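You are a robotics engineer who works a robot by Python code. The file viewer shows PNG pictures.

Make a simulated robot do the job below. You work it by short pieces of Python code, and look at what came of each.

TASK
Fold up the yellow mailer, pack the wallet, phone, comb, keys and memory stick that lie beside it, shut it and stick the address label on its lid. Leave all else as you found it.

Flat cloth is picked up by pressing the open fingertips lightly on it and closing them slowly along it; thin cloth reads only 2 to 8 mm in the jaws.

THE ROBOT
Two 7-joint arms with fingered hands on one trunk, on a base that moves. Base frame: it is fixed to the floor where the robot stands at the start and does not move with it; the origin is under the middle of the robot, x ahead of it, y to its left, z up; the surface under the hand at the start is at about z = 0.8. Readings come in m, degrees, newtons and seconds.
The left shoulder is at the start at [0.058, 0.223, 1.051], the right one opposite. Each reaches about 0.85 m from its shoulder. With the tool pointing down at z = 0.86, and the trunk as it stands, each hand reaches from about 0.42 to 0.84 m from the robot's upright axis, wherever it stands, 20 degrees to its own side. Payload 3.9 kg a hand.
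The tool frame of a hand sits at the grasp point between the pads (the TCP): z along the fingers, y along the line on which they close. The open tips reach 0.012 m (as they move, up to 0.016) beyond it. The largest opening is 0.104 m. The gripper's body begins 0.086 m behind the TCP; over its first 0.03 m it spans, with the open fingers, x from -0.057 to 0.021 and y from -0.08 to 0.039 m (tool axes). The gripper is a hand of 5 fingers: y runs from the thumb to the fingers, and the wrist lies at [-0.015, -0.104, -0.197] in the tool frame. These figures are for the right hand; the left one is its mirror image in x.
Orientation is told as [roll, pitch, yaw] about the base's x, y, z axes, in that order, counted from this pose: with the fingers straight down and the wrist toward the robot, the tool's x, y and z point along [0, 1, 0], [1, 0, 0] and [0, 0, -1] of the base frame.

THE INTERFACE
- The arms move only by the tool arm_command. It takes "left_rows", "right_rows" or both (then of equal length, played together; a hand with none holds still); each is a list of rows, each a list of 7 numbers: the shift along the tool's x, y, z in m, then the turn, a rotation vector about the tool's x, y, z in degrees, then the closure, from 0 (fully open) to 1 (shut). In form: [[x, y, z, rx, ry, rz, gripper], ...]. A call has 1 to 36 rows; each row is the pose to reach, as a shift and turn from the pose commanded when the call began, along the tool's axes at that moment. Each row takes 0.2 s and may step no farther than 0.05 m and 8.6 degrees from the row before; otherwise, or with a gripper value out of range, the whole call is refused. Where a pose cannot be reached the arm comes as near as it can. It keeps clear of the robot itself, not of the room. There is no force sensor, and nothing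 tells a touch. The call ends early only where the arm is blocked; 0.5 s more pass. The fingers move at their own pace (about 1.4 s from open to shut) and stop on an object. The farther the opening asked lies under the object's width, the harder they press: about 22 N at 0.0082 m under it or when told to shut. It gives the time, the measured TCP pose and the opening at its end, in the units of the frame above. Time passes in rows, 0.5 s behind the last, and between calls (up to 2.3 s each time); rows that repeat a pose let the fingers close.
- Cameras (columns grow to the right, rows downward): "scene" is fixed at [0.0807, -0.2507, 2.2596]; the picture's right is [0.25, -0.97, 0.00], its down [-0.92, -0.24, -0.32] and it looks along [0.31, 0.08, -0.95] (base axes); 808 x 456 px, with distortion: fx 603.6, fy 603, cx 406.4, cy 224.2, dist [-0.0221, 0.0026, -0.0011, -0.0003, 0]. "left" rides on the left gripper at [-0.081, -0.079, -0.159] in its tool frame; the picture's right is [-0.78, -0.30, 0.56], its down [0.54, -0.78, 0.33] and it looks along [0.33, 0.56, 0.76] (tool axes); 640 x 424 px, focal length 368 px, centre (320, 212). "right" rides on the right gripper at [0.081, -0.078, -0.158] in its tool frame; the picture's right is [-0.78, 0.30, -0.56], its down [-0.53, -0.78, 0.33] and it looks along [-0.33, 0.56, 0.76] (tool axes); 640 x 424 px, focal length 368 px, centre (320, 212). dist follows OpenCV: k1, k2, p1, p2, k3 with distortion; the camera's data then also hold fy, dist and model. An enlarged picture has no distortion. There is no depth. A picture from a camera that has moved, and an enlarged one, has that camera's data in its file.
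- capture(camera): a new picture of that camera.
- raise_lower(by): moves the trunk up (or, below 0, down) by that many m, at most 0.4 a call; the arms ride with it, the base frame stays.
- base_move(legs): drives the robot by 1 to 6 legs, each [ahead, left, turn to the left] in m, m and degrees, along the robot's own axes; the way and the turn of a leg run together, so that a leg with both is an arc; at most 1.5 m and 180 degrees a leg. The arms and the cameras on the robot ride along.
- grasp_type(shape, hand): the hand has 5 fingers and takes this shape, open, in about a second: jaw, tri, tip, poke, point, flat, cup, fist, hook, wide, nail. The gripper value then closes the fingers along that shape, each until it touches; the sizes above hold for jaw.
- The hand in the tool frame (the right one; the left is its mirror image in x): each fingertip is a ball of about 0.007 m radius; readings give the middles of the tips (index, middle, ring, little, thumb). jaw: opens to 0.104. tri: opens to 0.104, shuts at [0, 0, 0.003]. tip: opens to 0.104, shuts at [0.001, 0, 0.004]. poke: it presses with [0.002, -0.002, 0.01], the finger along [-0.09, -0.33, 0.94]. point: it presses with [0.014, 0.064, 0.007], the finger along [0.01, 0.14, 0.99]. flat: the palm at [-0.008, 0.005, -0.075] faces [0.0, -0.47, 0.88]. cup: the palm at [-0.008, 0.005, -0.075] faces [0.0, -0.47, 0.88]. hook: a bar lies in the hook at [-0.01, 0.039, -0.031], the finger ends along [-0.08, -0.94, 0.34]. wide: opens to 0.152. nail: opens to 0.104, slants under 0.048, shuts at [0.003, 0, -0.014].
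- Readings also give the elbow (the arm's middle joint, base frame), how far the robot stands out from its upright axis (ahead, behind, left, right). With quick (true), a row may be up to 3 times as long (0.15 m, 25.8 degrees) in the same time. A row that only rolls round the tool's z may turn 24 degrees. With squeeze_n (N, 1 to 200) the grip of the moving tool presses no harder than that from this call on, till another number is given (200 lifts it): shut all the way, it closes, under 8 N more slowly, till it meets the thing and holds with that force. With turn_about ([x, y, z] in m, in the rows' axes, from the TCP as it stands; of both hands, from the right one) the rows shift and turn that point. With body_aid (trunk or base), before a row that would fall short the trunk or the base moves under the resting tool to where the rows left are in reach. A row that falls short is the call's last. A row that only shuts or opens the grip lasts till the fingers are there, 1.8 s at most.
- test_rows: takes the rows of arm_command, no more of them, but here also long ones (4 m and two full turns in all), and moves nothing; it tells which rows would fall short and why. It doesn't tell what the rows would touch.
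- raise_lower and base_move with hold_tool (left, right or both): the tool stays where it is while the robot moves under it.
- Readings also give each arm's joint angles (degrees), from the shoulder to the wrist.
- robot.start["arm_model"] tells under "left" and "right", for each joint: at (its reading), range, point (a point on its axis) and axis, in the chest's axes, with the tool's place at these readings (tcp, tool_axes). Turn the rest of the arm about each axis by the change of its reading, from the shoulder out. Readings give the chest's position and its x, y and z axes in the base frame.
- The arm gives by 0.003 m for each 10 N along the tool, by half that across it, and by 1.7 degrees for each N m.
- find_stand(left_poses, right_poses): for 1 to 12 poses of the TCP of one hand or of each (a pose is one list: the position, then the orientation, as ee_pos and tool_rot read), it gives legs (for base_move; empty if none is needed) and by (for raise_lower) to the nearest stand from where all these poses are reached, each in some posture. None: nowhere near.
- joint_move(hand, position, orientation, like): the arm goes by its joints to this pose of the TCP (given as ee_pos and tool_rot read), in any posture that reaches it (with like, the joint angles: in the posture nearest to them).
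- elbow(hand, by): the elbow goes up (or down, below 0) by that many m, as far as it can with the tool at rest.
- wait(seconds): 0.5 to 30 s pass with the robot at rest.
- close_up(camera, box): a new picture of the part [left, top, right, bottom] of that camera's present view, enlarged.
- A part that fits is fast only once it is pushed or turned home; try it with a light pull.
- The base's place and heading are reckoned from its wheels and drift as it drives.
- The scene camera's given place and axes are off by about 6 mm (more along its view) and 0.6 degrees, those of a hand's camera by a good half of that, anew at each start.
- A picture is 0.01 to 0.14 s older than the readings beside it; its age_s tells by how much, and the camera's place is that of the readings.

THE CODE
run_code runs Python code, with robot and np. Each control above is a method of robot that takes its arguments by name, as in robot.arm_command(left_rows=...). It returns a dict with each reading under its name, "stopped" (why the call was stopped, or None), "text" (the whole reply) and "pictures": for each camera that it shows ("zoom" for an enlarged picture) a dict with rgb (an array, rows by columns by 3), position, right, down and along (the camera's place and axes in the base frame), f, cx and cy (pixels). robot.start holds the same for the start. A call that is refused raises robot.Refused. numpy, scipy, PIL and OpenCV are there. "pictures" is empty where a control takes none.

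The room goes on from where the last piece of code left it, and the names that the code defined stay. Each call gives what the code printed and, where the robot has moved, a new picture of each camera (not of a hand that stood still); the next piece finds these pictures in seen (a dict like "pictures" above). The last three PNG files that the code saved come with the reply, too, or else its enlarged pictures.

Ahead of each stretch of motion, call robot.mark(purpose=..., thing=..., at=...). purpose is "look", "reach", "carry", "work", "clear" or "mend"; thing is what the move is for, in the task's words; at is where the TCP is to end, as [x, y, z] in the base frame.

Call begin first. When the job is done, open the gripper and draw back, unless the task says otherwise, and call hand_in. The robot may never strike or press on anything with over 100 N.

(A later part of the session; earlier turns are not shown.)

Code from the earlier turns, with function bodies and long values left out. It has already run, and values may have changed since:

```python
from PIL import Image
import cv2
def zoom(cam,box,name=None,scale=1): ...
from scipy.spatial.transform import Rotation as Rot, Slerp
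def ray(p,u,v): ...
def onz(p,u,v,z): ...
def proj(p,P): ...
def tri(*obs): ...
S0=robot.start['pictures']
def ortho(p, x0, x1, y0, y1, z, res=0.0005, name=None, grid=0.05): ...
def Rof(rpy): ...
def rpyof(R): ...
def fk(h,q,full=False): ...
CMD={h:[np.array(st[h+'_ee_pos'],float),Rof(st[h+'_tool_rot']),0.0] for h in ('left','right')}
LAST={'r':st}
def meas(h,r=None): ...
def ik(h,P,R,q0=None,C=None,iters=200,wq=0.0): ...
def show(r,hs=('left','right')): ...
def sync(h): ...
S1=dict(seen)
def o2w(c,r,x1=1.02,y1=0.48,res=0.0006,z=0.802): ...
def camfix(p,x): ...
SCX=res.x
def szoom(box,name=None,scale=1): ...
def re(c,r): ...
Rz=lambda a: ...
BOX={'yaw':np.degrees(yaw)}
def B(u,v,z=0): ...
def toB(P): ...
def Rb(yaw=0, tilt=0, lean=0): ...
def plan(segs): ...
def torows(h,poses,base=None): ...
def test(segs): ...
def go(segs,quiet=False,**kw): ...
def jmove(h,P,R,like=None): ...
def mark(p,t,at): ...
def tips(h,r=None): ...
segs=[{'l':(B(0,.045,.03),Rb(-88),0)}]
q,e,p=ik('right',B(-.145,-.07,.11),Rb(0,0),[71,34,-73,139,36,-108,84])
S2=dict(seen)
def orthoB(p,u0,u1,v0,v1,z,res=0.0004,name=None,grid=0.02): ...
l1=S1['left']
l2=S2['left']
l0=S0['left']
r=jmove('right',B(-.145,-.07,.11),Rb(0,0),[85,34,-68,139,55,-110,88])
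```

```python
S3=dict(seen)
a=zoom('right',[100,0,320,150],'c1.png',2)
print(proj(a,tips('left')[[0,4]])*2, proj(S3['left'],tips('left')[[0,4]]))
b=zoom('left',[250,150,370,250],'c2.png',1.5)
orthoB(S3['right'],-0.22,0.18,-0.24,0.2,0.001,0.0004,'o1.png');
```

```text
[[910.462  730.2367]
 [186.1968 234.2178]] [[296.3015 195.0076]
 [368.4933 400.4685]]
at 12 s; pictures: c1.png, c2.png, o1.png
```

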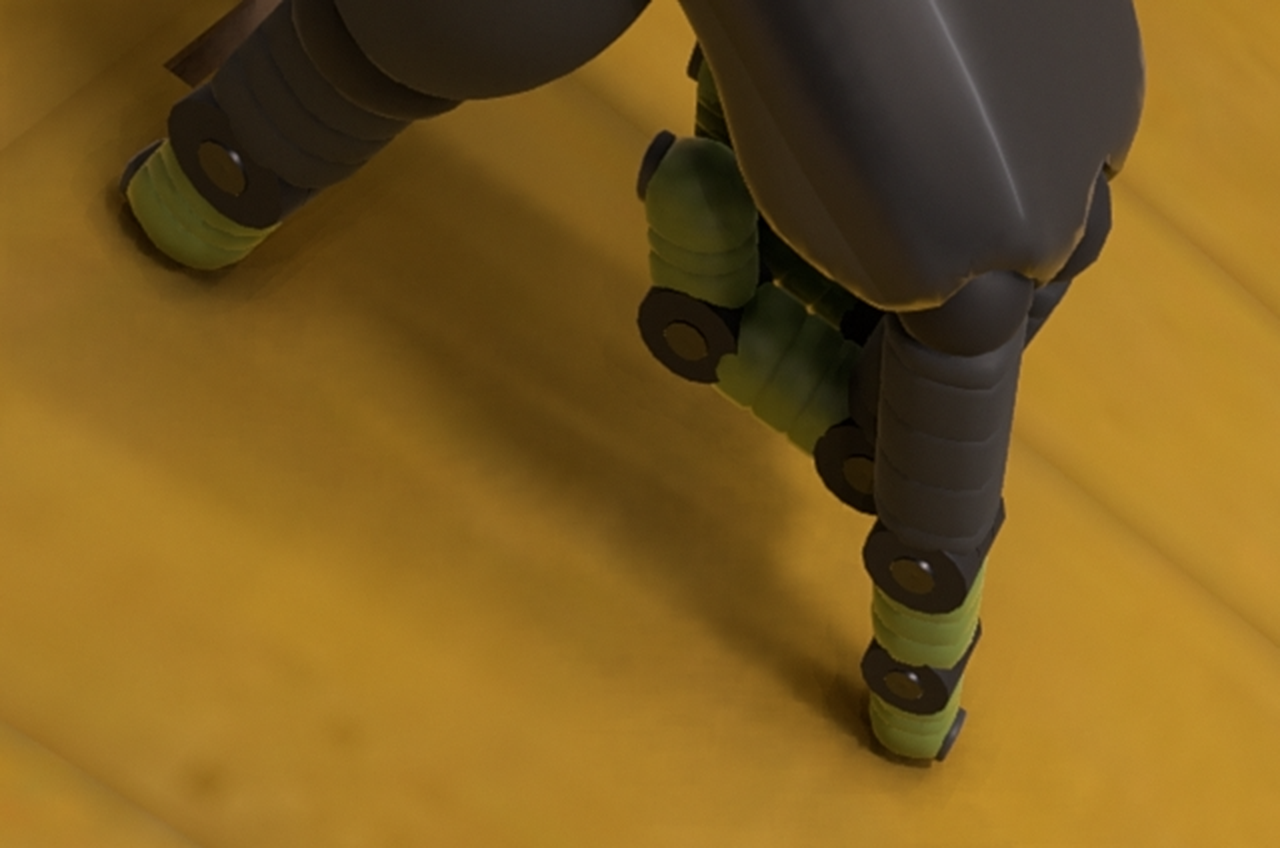

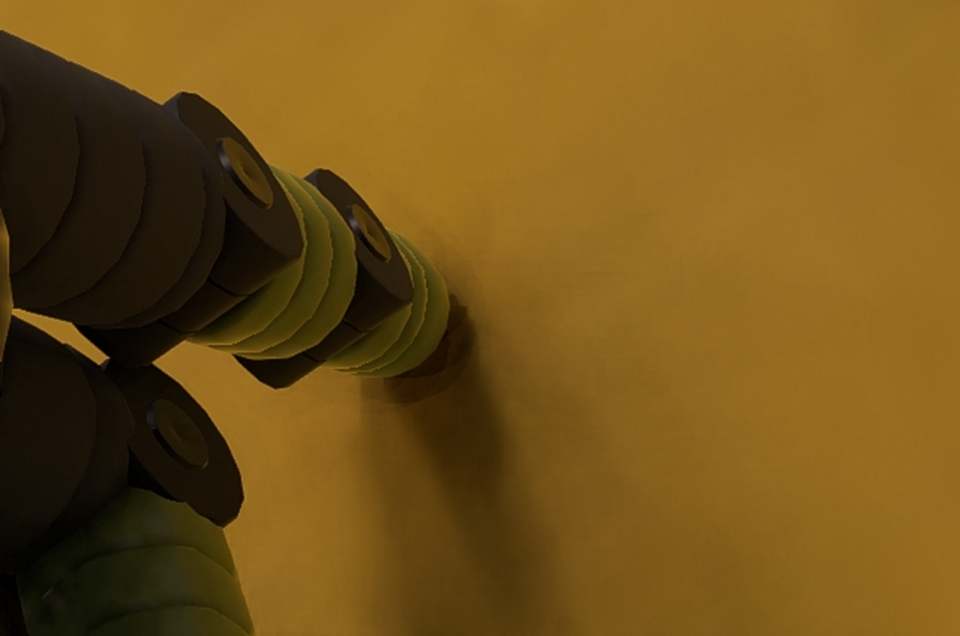

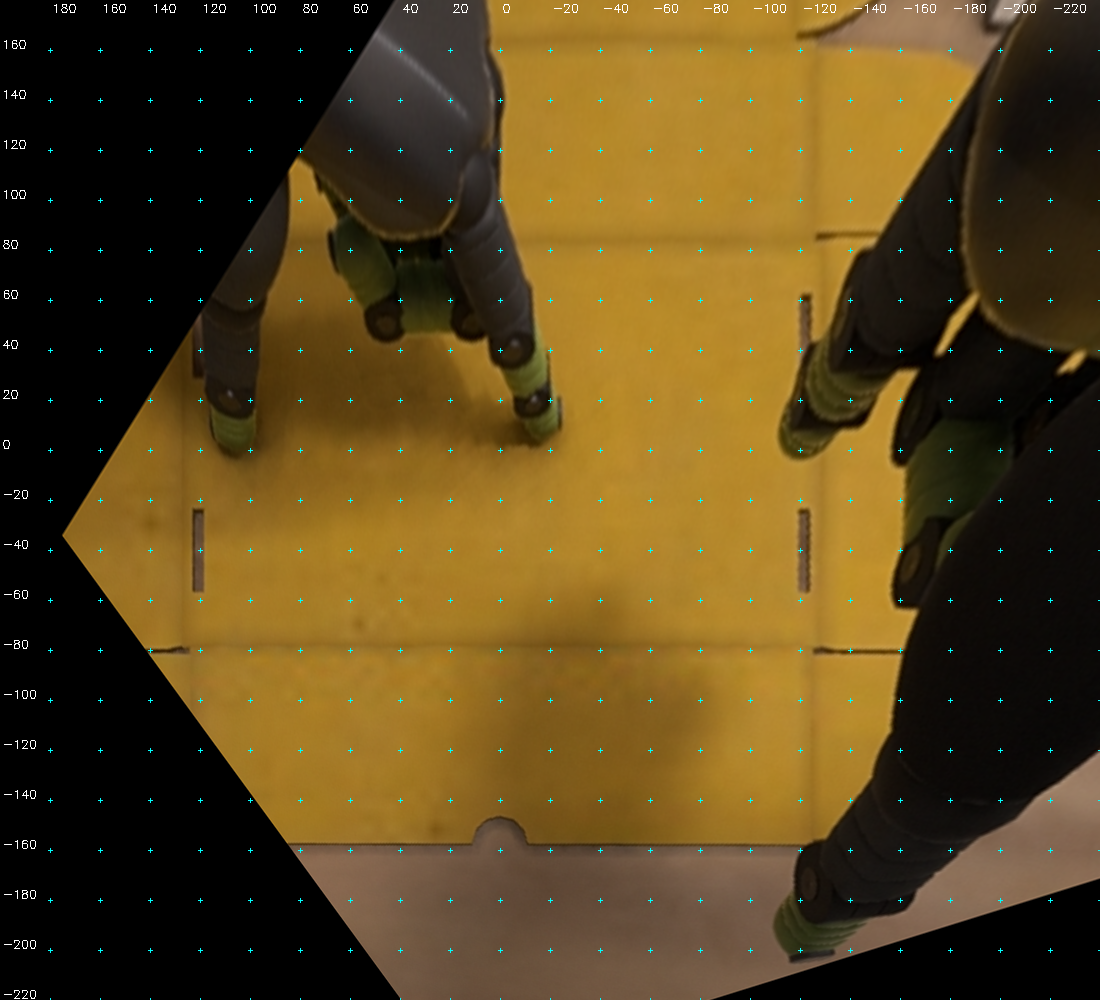

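```python
mark('reach','yellow mailer',B(-.148,-.065,.022))
segs=[{'l':(B(0,.04,.0085),None,None),'r':(B(-.148,-.065,.022),Rb(0,4),0.58),'v':0.02}]
test(segs)
r=go(segs)
print(r['right_fingertips'],r['left_fingertips'])
a=zoom('right',[230,200,400,380],'c1.png',2)
```

```text
5 rows: every row is in reach
left fingertips at the last pose, as now bent (base frame): [[0.616, 0.119, 0.809], [0.62, 0.181, 0.858], [0.635, 0.185, 0.866], [0.646, 0.188, 0.873], [0.606, 0.236, 0.809]]
right fingertips at the last pose, as now bent (base frame): [[0.526, 0.069, 0.825], [0.461, 0.056, 0.87], [0.458, 0.04, 0.877], [0.456, 0.029, 0.884], [0.408, 0.063, 0.817]]
left [0.6108 0.1775 0.8114] [-0.1, -0.1, -85.5] gap 0.0979 err mm [-0.4  0.9  1.9] deg [-0.1  0.1  0.1] q [77.6, 29.9, -65.3, 89.6, 90.3, -70.8, -33.0]
right [0.4673 0.0645 0.8233] [0.0, -4.0, 2.4] gap 0.044 err mm [-0.5 -0.9  0.3] deg [-0.  0. -0.] q [93.3, 33.8, -94.6, 142.8, 40.7, -100.3, 103.1]
[[0.0013, 0.0289, -0.014], [-0.0097, -0.0044, -0.0471], [-0.025, -0.0071, -0.0552], [-0.0366, -0.0087, -0.0622], [0.0006, -0.0291, -0.0142]] [[0.0001, 0.0585, 0.0017], [0.009, -0.0036, -0.0466], [0.0256, -0.0076, -0.0551], [0.0366, -0.0089, -0.0617], [-0.0004, -0.06, 0.0008]]
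at 14 s; pictures: scene, right, left, c1.png
```

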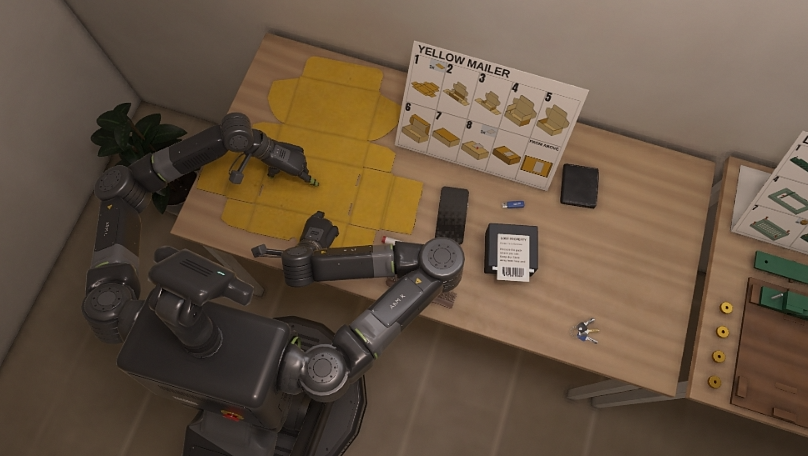

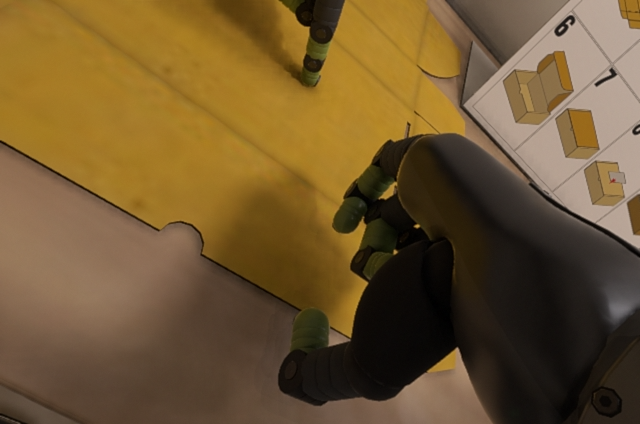

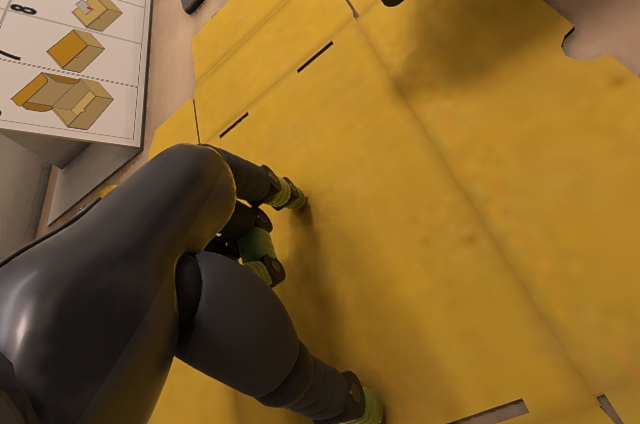

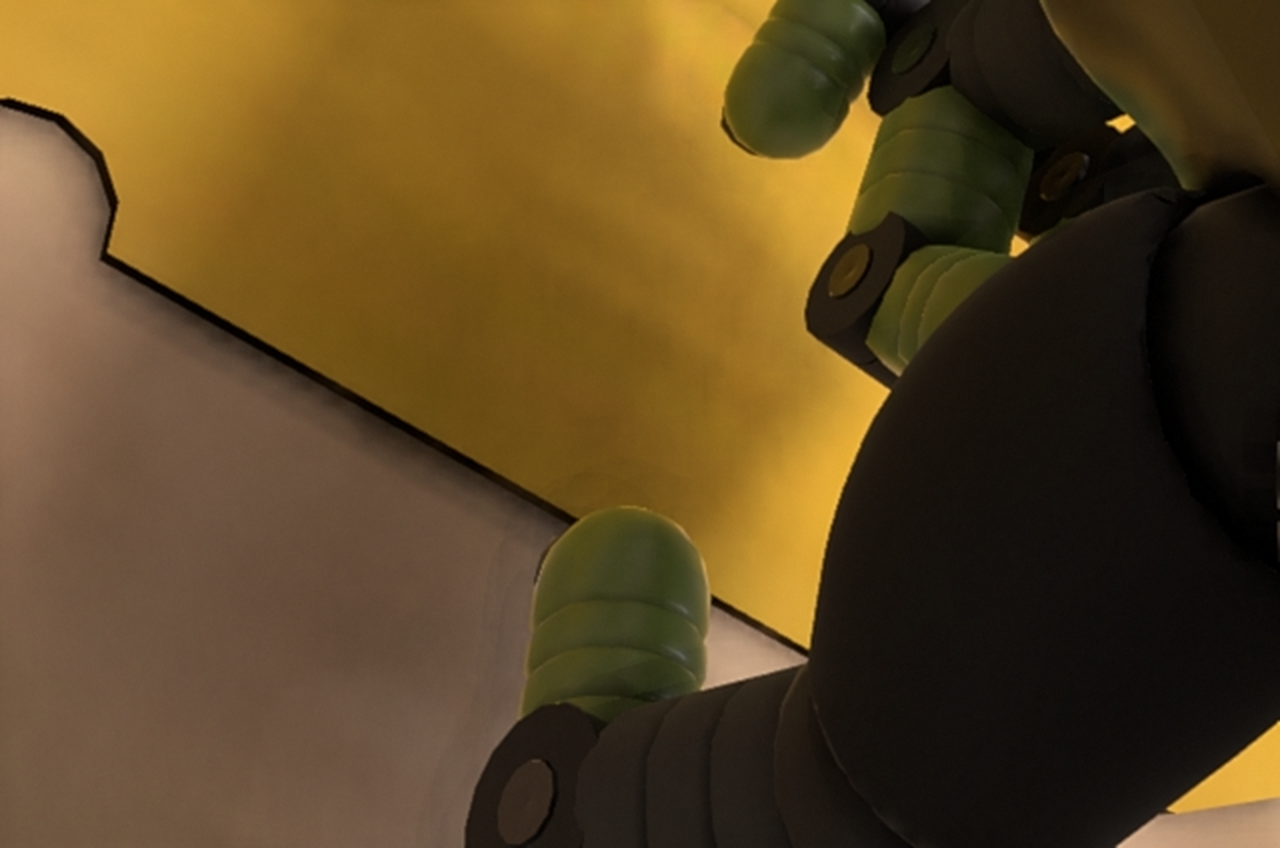

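```python
def onplane(p,u,v,P0,n):
    o,d=ray(p,u,v); return o+d*((P0-o)@n)/(d@n)
p,R=meas('right')
def tl(u,v,x): return R.T@(onplane(a,u/2,v/2,p+R[:,0]*x,R[:,0])-p)
print('tip ball',tl(620,590,0.0006),'joint',tl(527,800,0.009),'nail',tl(552,542,0.005),tl(535,580,0.005))
print('index ball',tl(786,98,0.0013),'nail',tl(722,122,0.005),tl(752,152,0.0))
print(proj(a,tips('right'))*2)
b=zoom('right',[270,290,350,370],'c2.png',1.5)
for uv in ((110,258),(560,515),(800,650)): print(toB(onz(a,uv[0]/2,uv[1]/2,0.802)))
print('edge band', toB(onz(a,400/2,414/2,0.802)),toB(onz(a,400/2,426/2,0.802)))
```

```text
tip ball [ 0.0006 -0.0252 -0.0066] joint [ 0.009  -0.0489 -0.018 ] nail [ 0.005  -0.0211  0.0024] [ 0.005  -0.0252  0.0031]
index ball [ 0.0013  0.0347 -0.009 ] nail [ 0.005   0.0311 -0.0027] [-0.      0.0299 -0.0028]
[[ 800.3174  124.3622]
 [1027.0679  373.9915]
 [1210.7064  465.8484]
 [1363.0543  531.5608]
 [ 650.894   621.0336]]
[-0.1579 -0.0104  0.001 ]
[-0.1584 -0.0696  0.001 ]
[-0.1584 -0.1065  0.001 ]
edge band [-0.1572 -0.0467  0.001 ] [-0.1585 -0.0472  0.001 ]
at 16 s; pictures: c2.png
```

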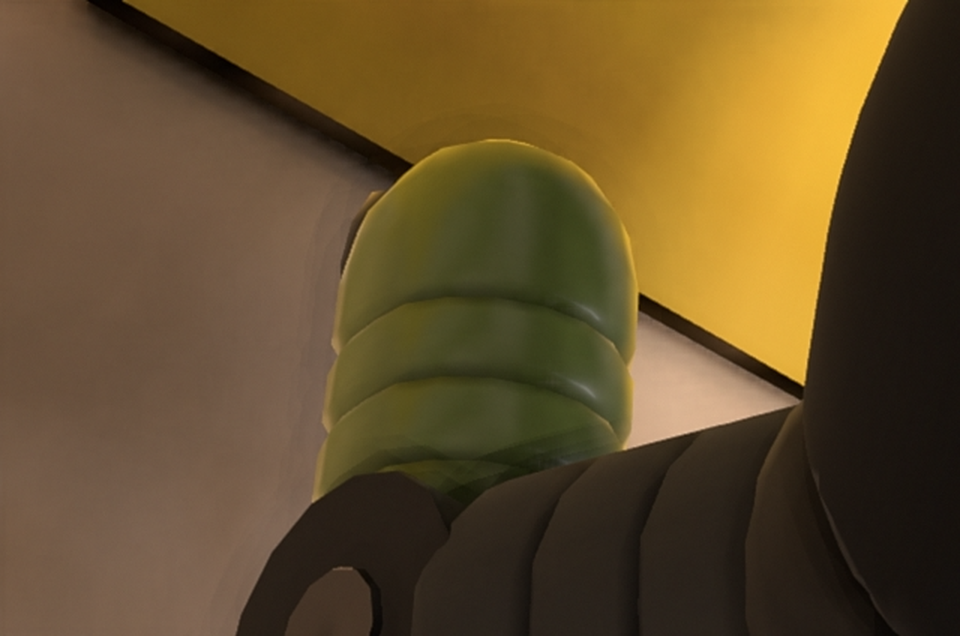

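```python
mark('reach','yellow mailer',B(-.143,-.065,-.005))
r=go([{'r':(B(-.143,-.065,.002),Rb(0,5),0.58),'v':0.012},{'r':(B(-.143,-.065,-.0045),None,None),'v':0.004}])
print(r['right_fingertips'],tips('right')[[0,4]])
a=zoom('right',[250,270,370,390],'c1.png',1.5)
```

```text
right [0.4719 0.064  0.7964] [0.2, -5.0, 2.4] gap 0.044 err mm [-0.9 -1.6 -0.1] deg [ 0.2  0.  -0. ] q [89.9, 34.0, -98.2, 141.3, 33.7, -98.5, 103.1]
[[0.0013, 0.0289, -0.014], [-0.0097, -0.0044, -0.0471], [-0.025, -0.0071, -0.0552], [-0.0366, -0.0087, -0.0622], [0.0006, -0.0291, -0.0142]] [[0.4994 0.0664 0.8129]
 [0.4417 0.0633 0.808 ]]
at 18 s; pictures: scene, right, left, c1.png
```

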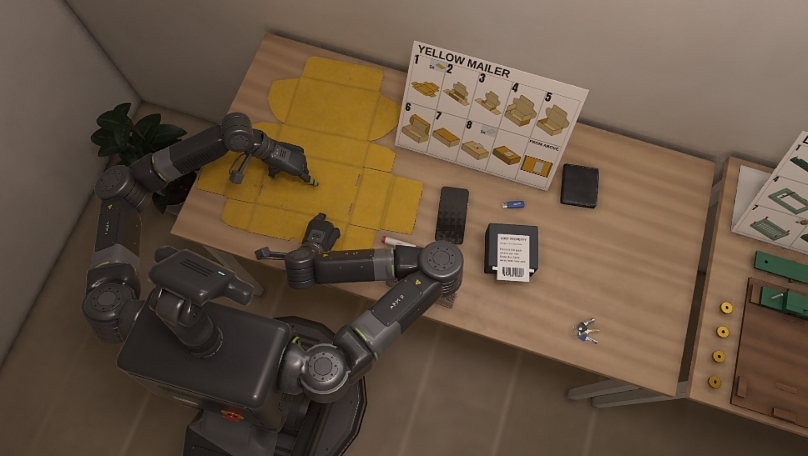

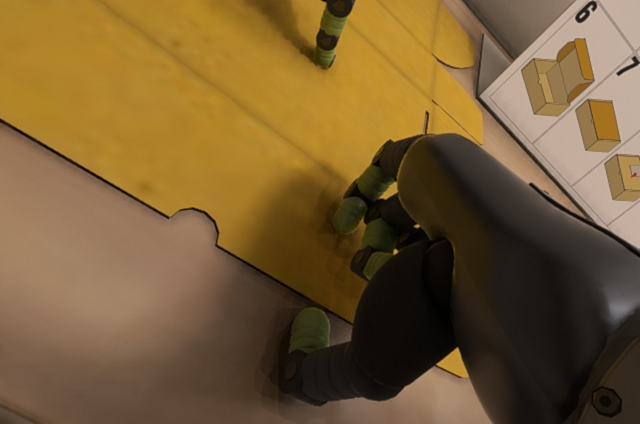

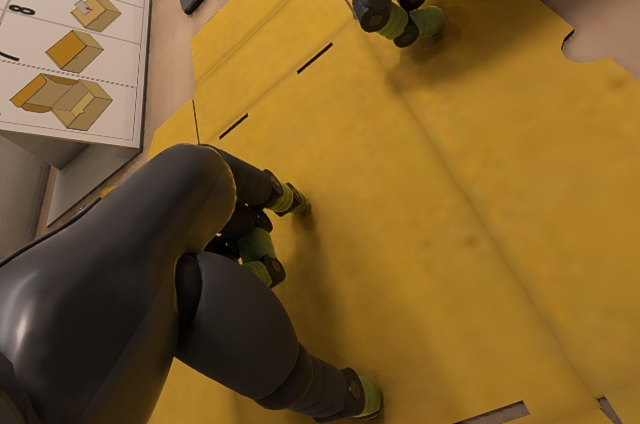

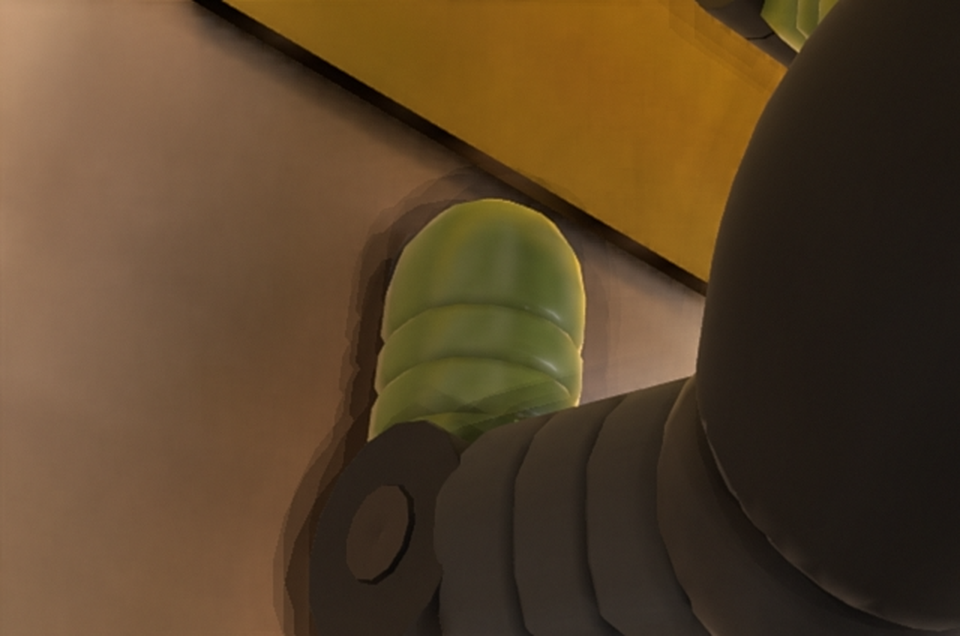

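```python
print(LAST['r']['left_fingertips'],LAST['r']['left_finger_gap'])
r=go([{'r':(B(-.141,-.065,-.0065),None,None),'v':0.004}])
print(r['right_fingertips'],tips('right')[[0,4]]); show(r,['left']);print(r['left_fingertips'])
a=zoom('right',[250,270,370,390],'c1.png',1.5)
b=zoom('left',[330,0,480,90],'c2.png',1.5)
```

```text
[[0.0005, 0.057, 0.0027], [0.009, -0.0036, -0.0466], [0.0256, -0.0076, -0.0551], [0.0366, -0.0089, -0.0617], [-0.001, -0.0548, 0.0015]] 0.0914
right [0.4749 0.0643 0.7954] [0.2, -5.0, 2.4] gap 0.044 err mm [ 0.1 -1.4  0.9] deg [ 0.2  0.  -0. ] q [89.8, 34.1, -98.2, 140.8, 33.6, -98.1, 102.8]
[[0.0013, 0.0289, -0.014], [-0.0097, -0.0044, -0.0471], [-0.025, -0.0071, -0.0552], [-0.0366, -0.0087, -0.0622], [0.0006, -0.0291, -0.0142]] [[0.5024 0.0667 0.8119]
 [0.4447 0.0636 0.807 ]]
left [0.6112 0.1757 0.8109] [-0.1, 0.1, -85.5] gap 0.0874 err mm [ 0.  -0.9  1.4] deg [0.1 0.1 0.1] q [77.8, 29.8, -65.3, 89.6, 90.2, -71.0, -32.8]
[[-0.0001, 0.0578, 0.0019], [0.009, -0.0036, -0.0466], [0.0256, -0.0076, -0.0551], [0.0366, -0.0089, -0.0617], [-0.001, -0.0548, 0.0015]]
at 21 s; pictures: scene, left, c1.png, c2.png
```

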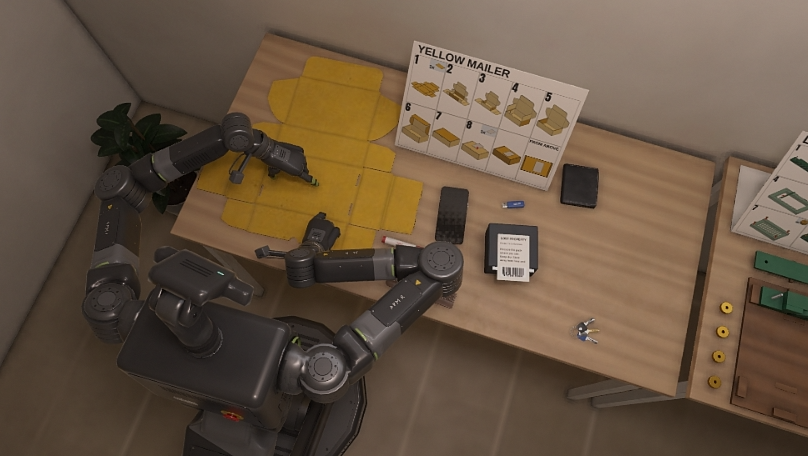

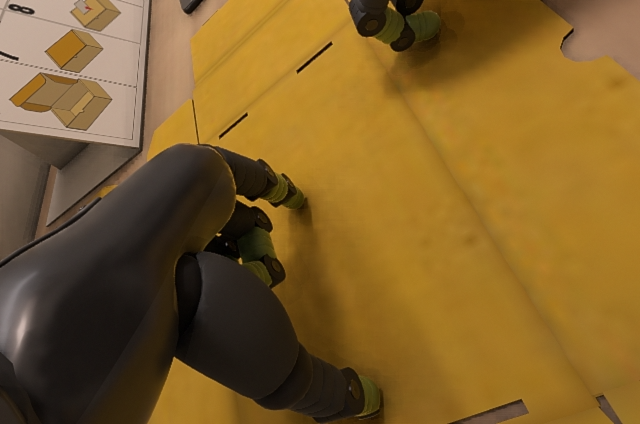

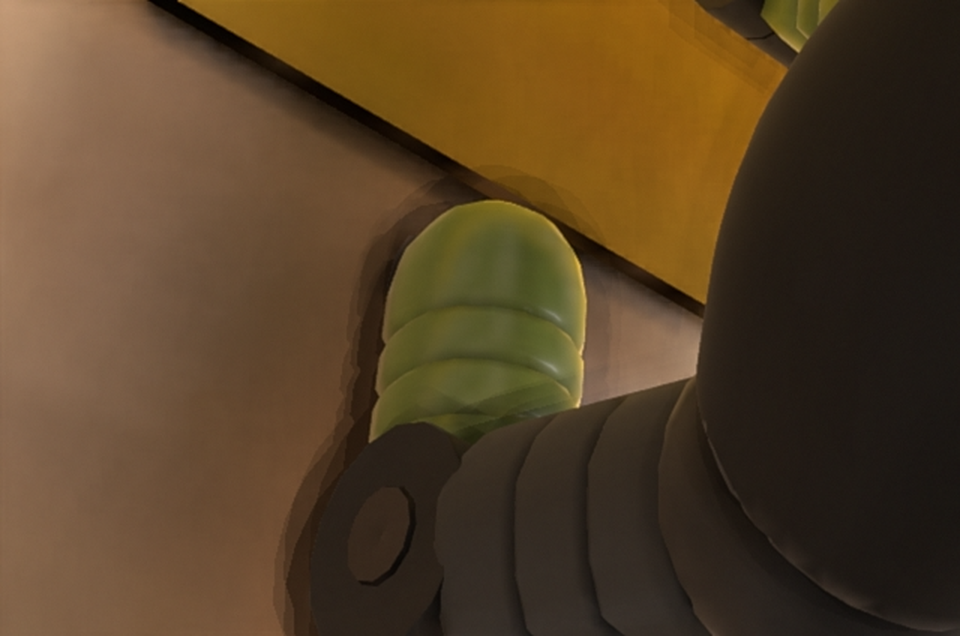

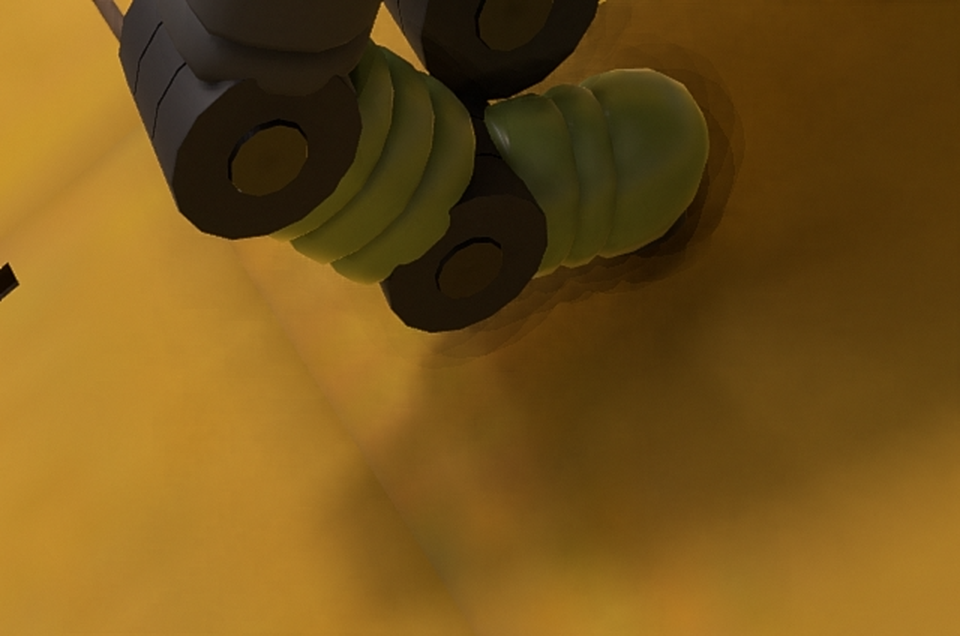

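```python
mark('work','yellow mailer',B(-.128,-.065,-.0075))
r=go([{'r':(B(-.138,-.065,-.0075),None,None),'v':0.004},{'r':(B(-.128,-.065,-.0075),None,None),'v':0.003}])
print(r['right_fingertips'],tips('right')[[0,4]]); show(r,['left']);print(r['left_fingertips'])
a=zoom('right',[230,250,370,390],'c1.png',1.5)
b=zoom('left',[400,0,640,160],'c2.png',1.5)
```

```text
right [0.4886 0.0649 0.7952] [0.1, -4.7, 2.5] gap 0.0433 err mm [ 0.8 -1.4  1.7] deg [0.1 0.3 0.1] q [90.1, 34.6, -97.5, 138.5, 34.2, -95.9, 100.8]
[[0.0013, 0.0289, -0.014], [-0.0097, -0.0044, -0.0471], [-0.025, -0.0071, -0.0552], [-0.0366, -0.0087, -0.0622], [0.0, -0.0304, -0.0147]] [[0.5162 0.0674 0.8115]
 [0.4571 0.0635 0.8074]]
left [0.6114 0.1756 0.8108] [-0.1, 0.1, -85.6] gap 0.0874 err mm [ 0.2 -1.   1.3] deg [ 0.1  0.1 -0. ] q [77.8, 29.7, -65.3, 89.5, 90.3, -71.0, -32.9]
[[-0.0001, 0.0578, 0.0019], [0.009, -0.0036, -0.0466], [0.0256, -0.0076, -0.0551], [0.0366, -0.0089, -0.0617], [-0.0008, -0.0547, 0.0021]]
at 23 s; pictures: scene, right, c1.png, c2.png
```

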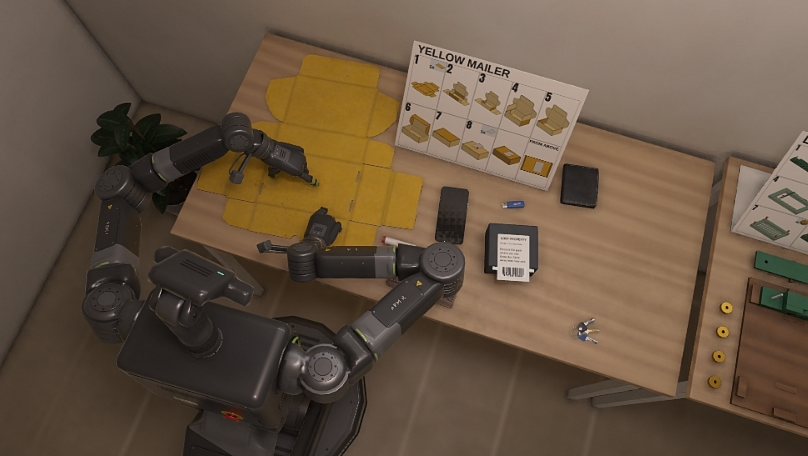

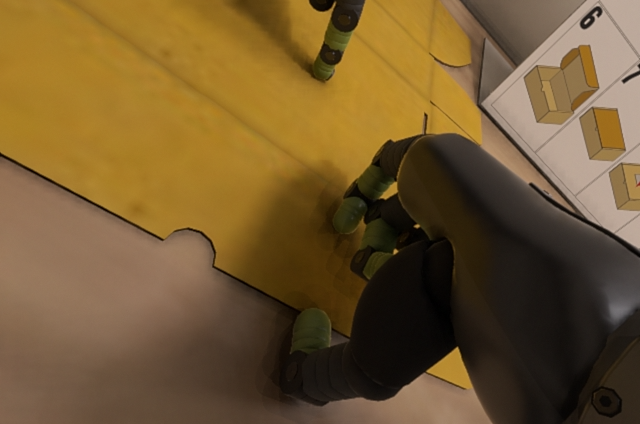

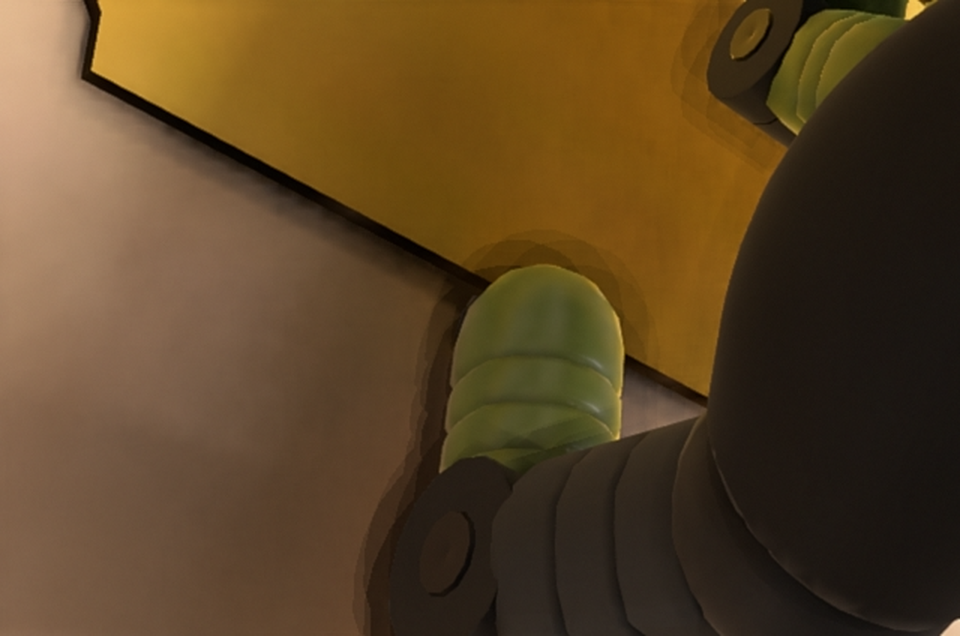

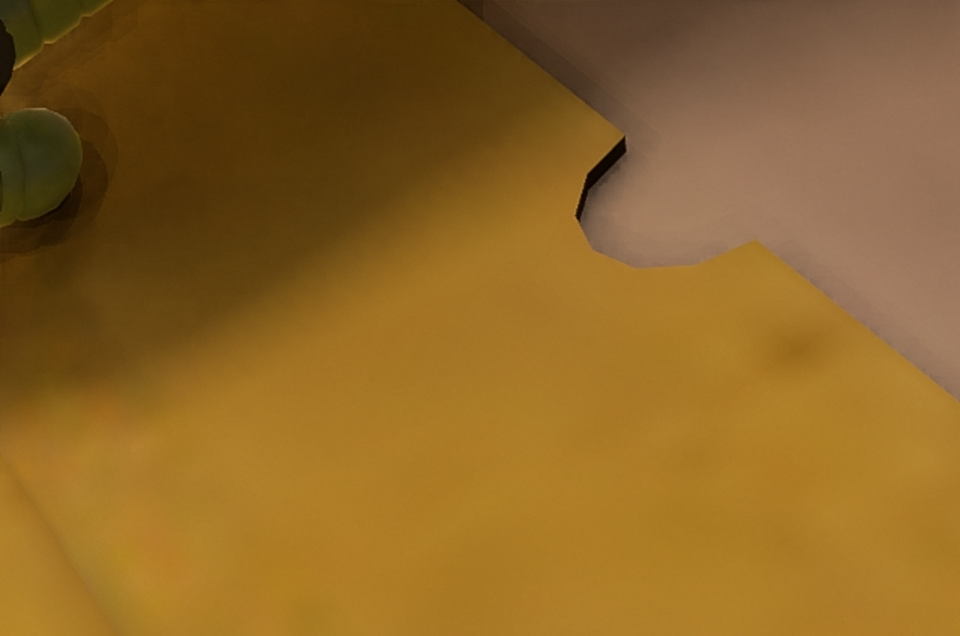

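```python
def cap(cam):
    p=robot.capture(camera=cam)['pictures'][cam]
    return camfix(p,SCX) if cam=='scene' else p
zs2=szoom([185,45,435,265])
orthoB(zs2,-0.2,0.42,-0.32,0.32,0.001,0.0006,'o1.png',0.04)
orthoB(cap('left'),-0.18,0.18,-0.24,0.2,0.001,0.0004,'o2.png');
```

```text
at 26 s; pictures: o1.png, o2.png
```

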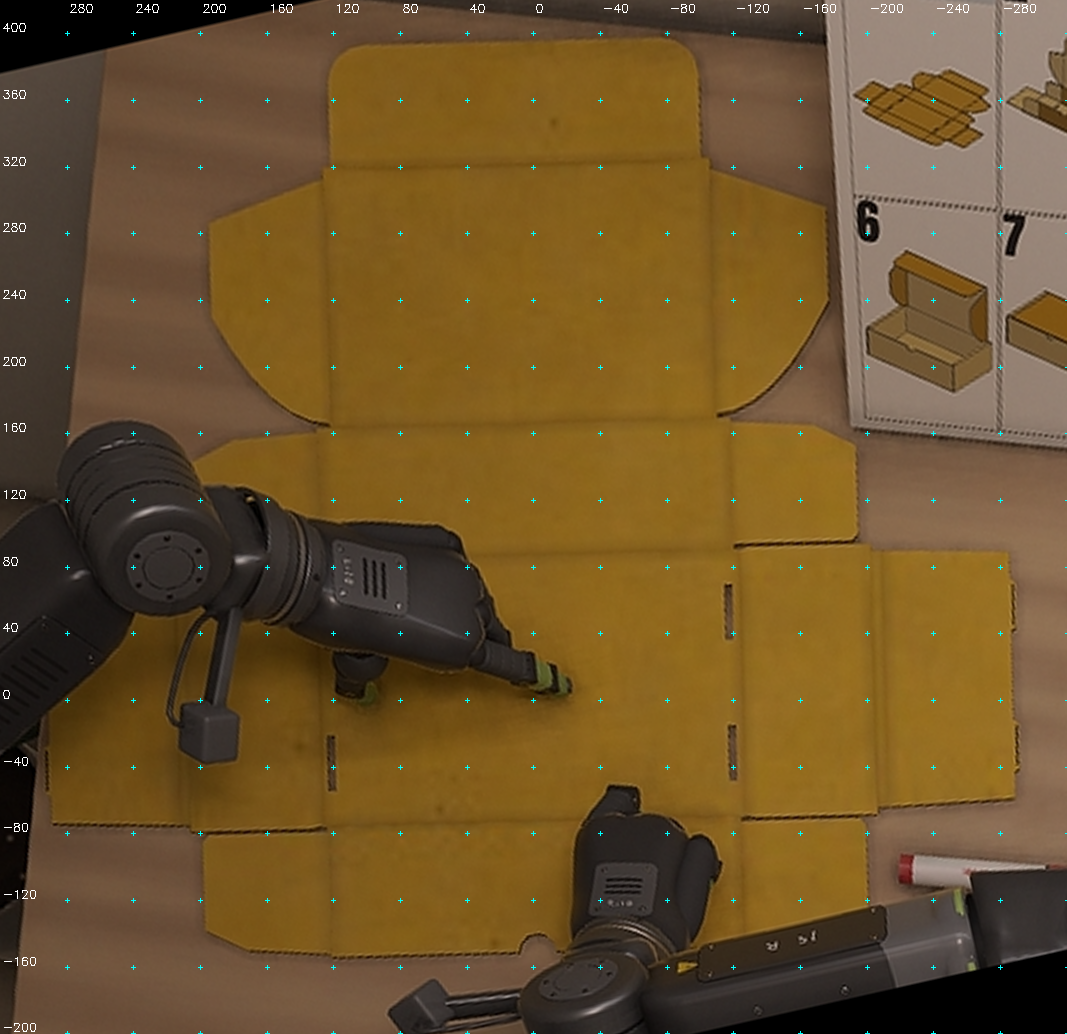

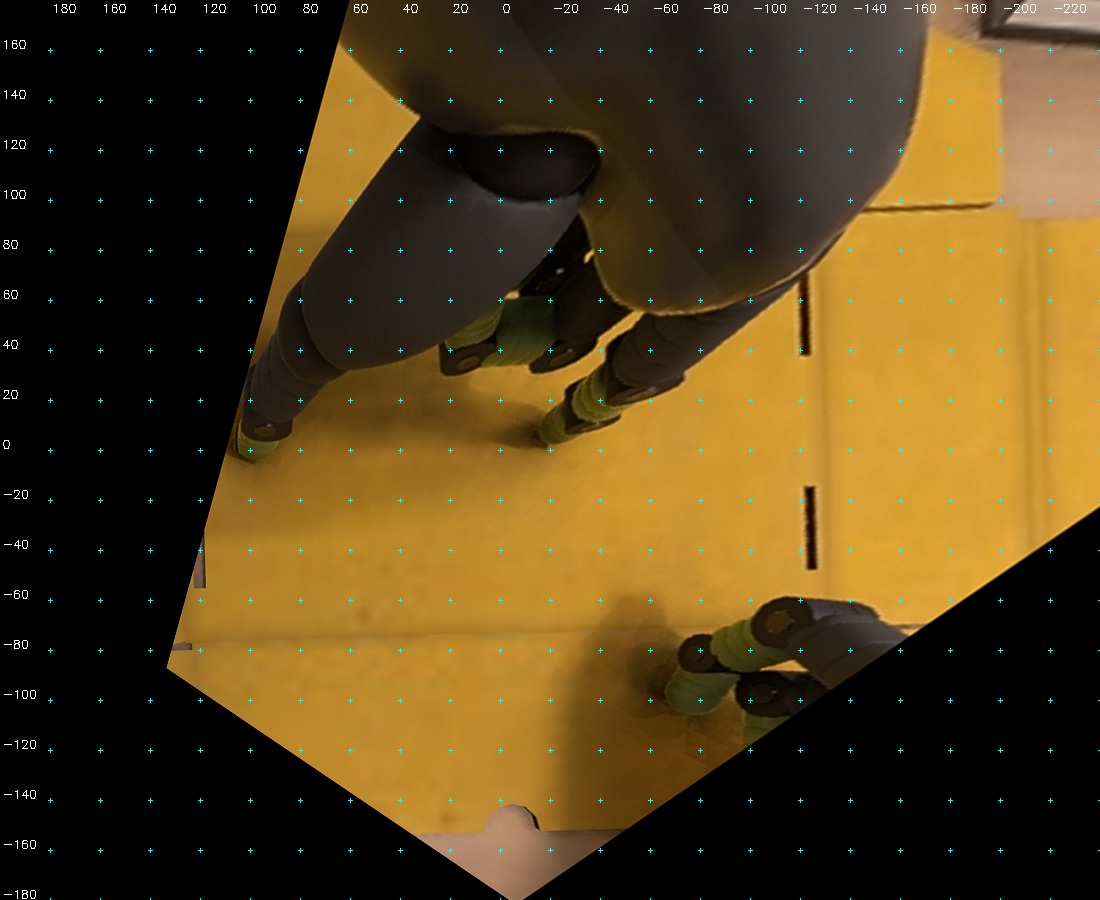

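```python
BOX['c']=B(0.005,0.001,0); BOX['yaw']+=1.6
print(toB(CMD['right'][0]))
mark('mend','yellow mailer',B(.02,-.005,-.010))
r=go([{'l':(B(.005,.03,.016),None,0.3),'v':0.012},{'l':(B(.02,-.005,.008),Rb(-88),0.62),'n':3},{'l':(None,None,0.62),'n':1},{'l':(B(.02,-.005,-.010),None,None),'v':0.006}])
print(r['left_fingertips'],tips('left')[[0,4]])
a=zoom('right',[230,0,450,150],'c1.png',1.5)
```

```text
[-0.1348 -0.0623 -0.0075]
left [0.6367 0.1338 0.7956] [-0.1, -0.3, -83.8] gap 0.0389 err mm [-1.4 -0.5  4.6] deg [-0.3  0.1  0.2] q [78.1, 21.4, -66.5, 79.8, 87.2, -68.8, -33.3]
[[-0.0021, 0.0258, -0.0129], [0.009, -0.0036, -0.0466], [0.0256, -0.0076, -0.0551], [0.0358, -0.0076, -0.0619], [-0.0011, -0.0268, -0.0159]] [[0.6374 0.108  0.8086]
 [0.6327 0.1604 0.8114]]
at 28 s; pictures: scene, left, c1.png
```

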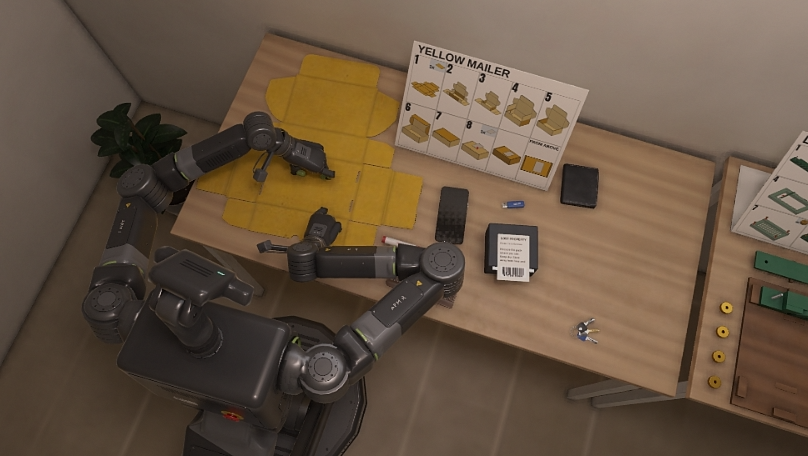

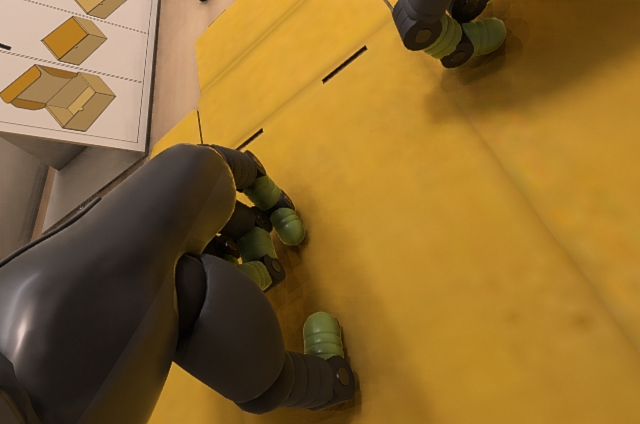

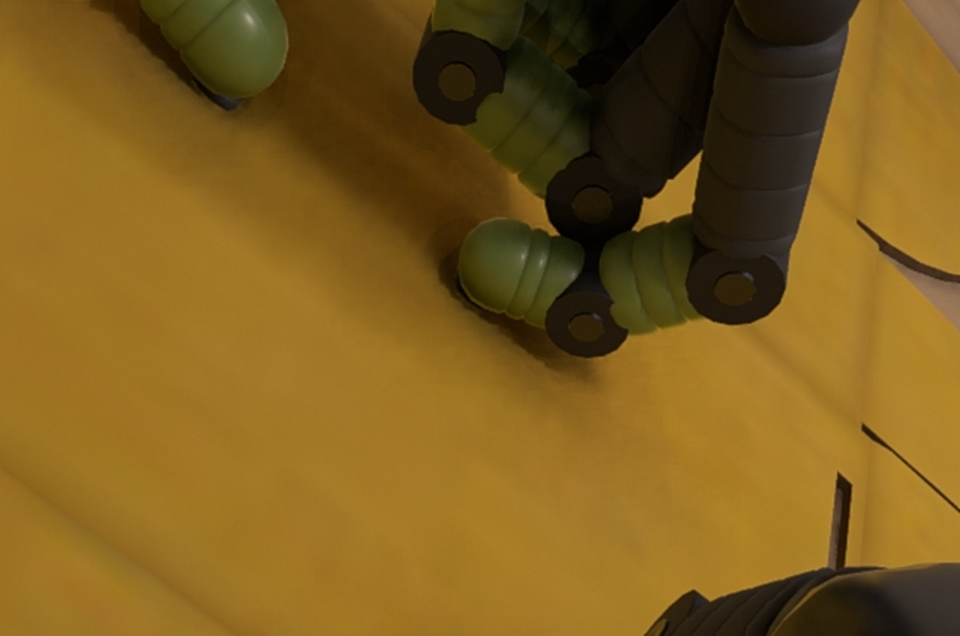

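```python
mark('work','yellow mailer',B(-.126,-.062,-.008))
r=go([{'r':(B(-.126,-.062,-.008),Rb(0,5),None),'v':0.002}])
print(r['right_fingertips'],tips('right')[[0,4]]); show(r,['left']);print(r['left_fingertips'])
a=zoom('right',[230,250,370,390],'c1.png',1.5)
b=zoom('left',[380,0,640,180],'c2.png',1.5)
```

```text
right [0.4934 0.0656 0.7958] [0.2, -4.7, 3.9] gap 0.0447 err mm [-3.1 -1.6  2.8] deg [ 0.2  0.3 -0.1] q [91.4, 35.2, -98.2, 137.6, 34.9, -93.2, 99.4]
[[0.0013, 0.0289, -0.014], [-0.0097, -0.0044, -0.0471], [-0.025, -0.0071, -0.0552], [-0.0366, -0.0087, -0.0622], [0.0012, -0.031, -0.0164]] [[0.5209 0.0687 0.8121]
 [0.4612 0.0645 0.8096]]
left [0.637  0.1341 0.7961] [-0.1, -0.4, -83.7] gap 0.041 err mm [-1.1 -0.2  5.1] deg [-0.4  0.1  0.3] q [78.1, 21.4, -66.4, 79.6, 87.3, -68.8, -33.4]
[[-0.0004, 0.0265, -0.014], [0.009, -0.0036, -0.0466], [0.0256, -0.0076, -0.0551], [0.0358, -0.0076, -0.0619], [-0.002, -0.0278, -0.015]]
at 30 s; pictures: scene, right, c1.png, c2.png
```

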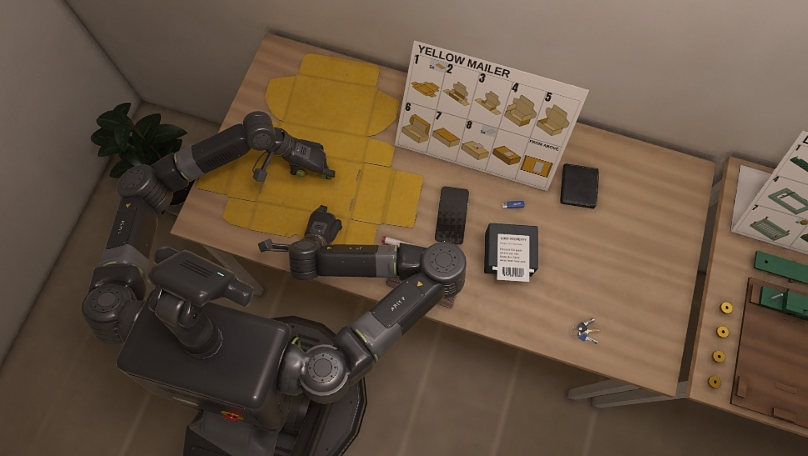

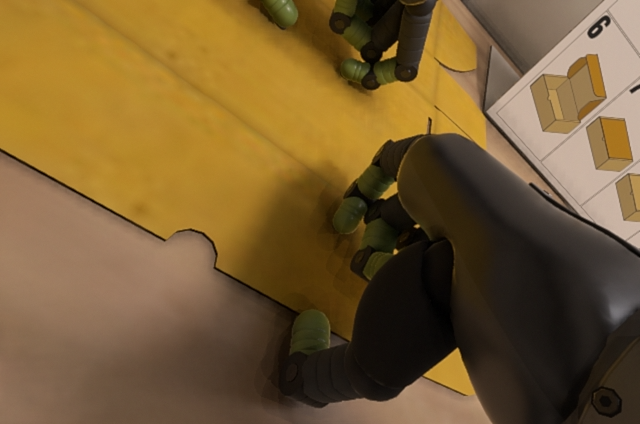

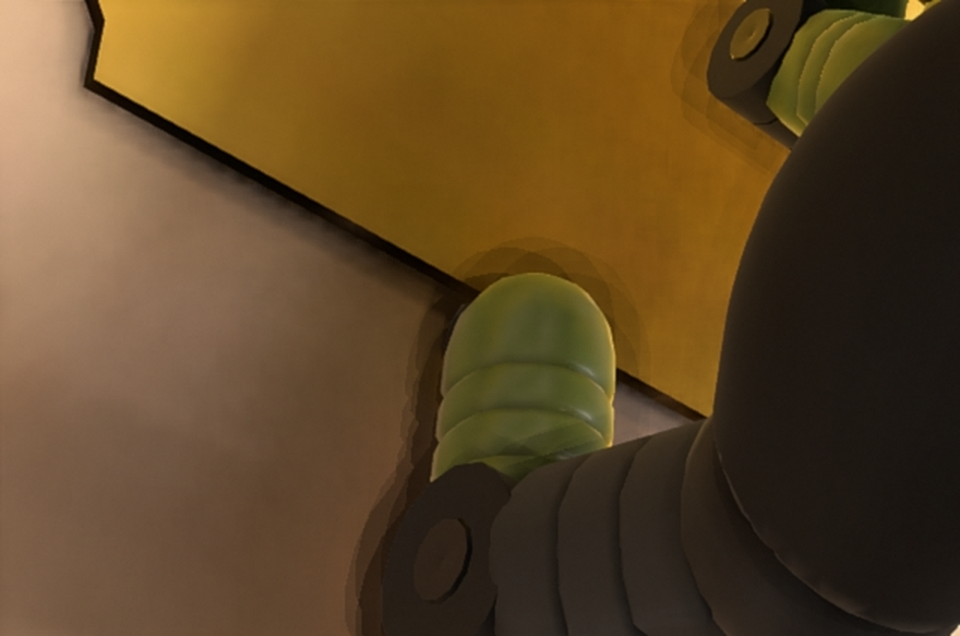

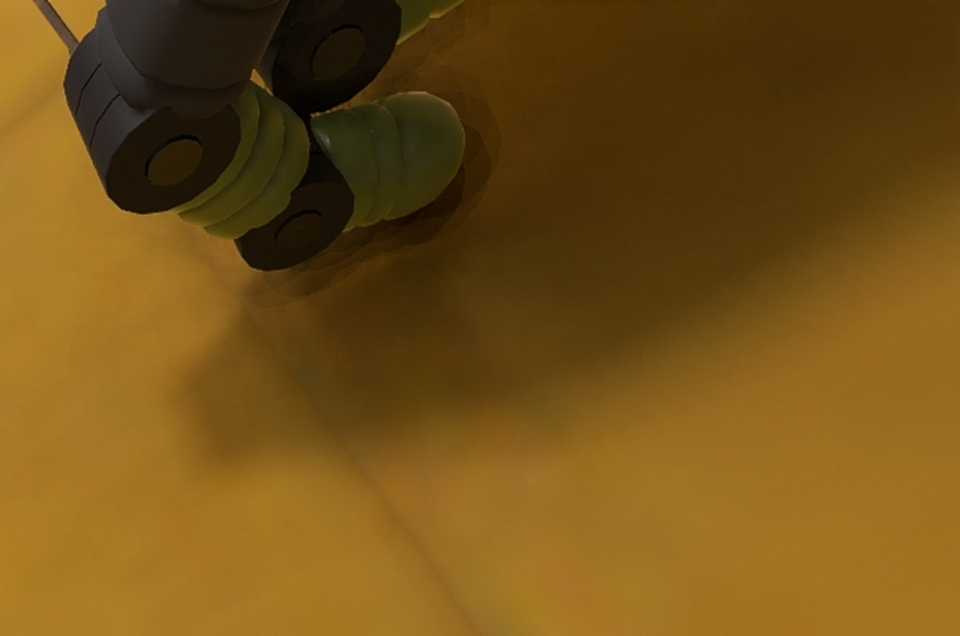

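```python
mark('work','yellow mailer',B(-.1245,-.062,.011))
r=go([{'r':(B(-.126,-.062,-.002),None,None),'v':0.002},{'r':(B(-.1245,-.062,.011),None,None),'v':0.003}])
print(r['right_fingertips'],tips('right')[[0,4]]); show(r,['left'])
a=zoom('right',[230,250,370,390],'c1.png',1.5)
b=zoom('left',[380,0,640,180],'c2.png',1.5)
```

```text
right [0.4972 0.0659 0.8107] [0.2, -4.8, 4.3] gap 0.0437 err mm [-0.8 -1.4 -1.3] deg [0.2 0.2 0.3] q [92.9, 35.5, -96.0, 137.8, 37.4, -93.5, 98.0]
[[0.0013, 0.0289, -0.014], [-0.0097, -0.0044, -0.0471], [-0.025, -0.0071, -0.0552], [-0.0366, -0.0087, -0.0622], [0.0008, -0.0288, -0.0151]] [[0.5247 0.0692 0.8271]
 [0.4673 0.0644 0.8233]]
left [0.6393 0.1329 0.7965] [-0.1, -0.5, -83.7] gap 0.0405 err mm [ 1.2 -1.4  5.5] deg [-0.5  0.   0.3] q [78.1, 21.4, -66.4, 79.9, 87.2, -68.7, -33.2]
at 32 s; pictures: scene, right, c1.png, c2.png
```

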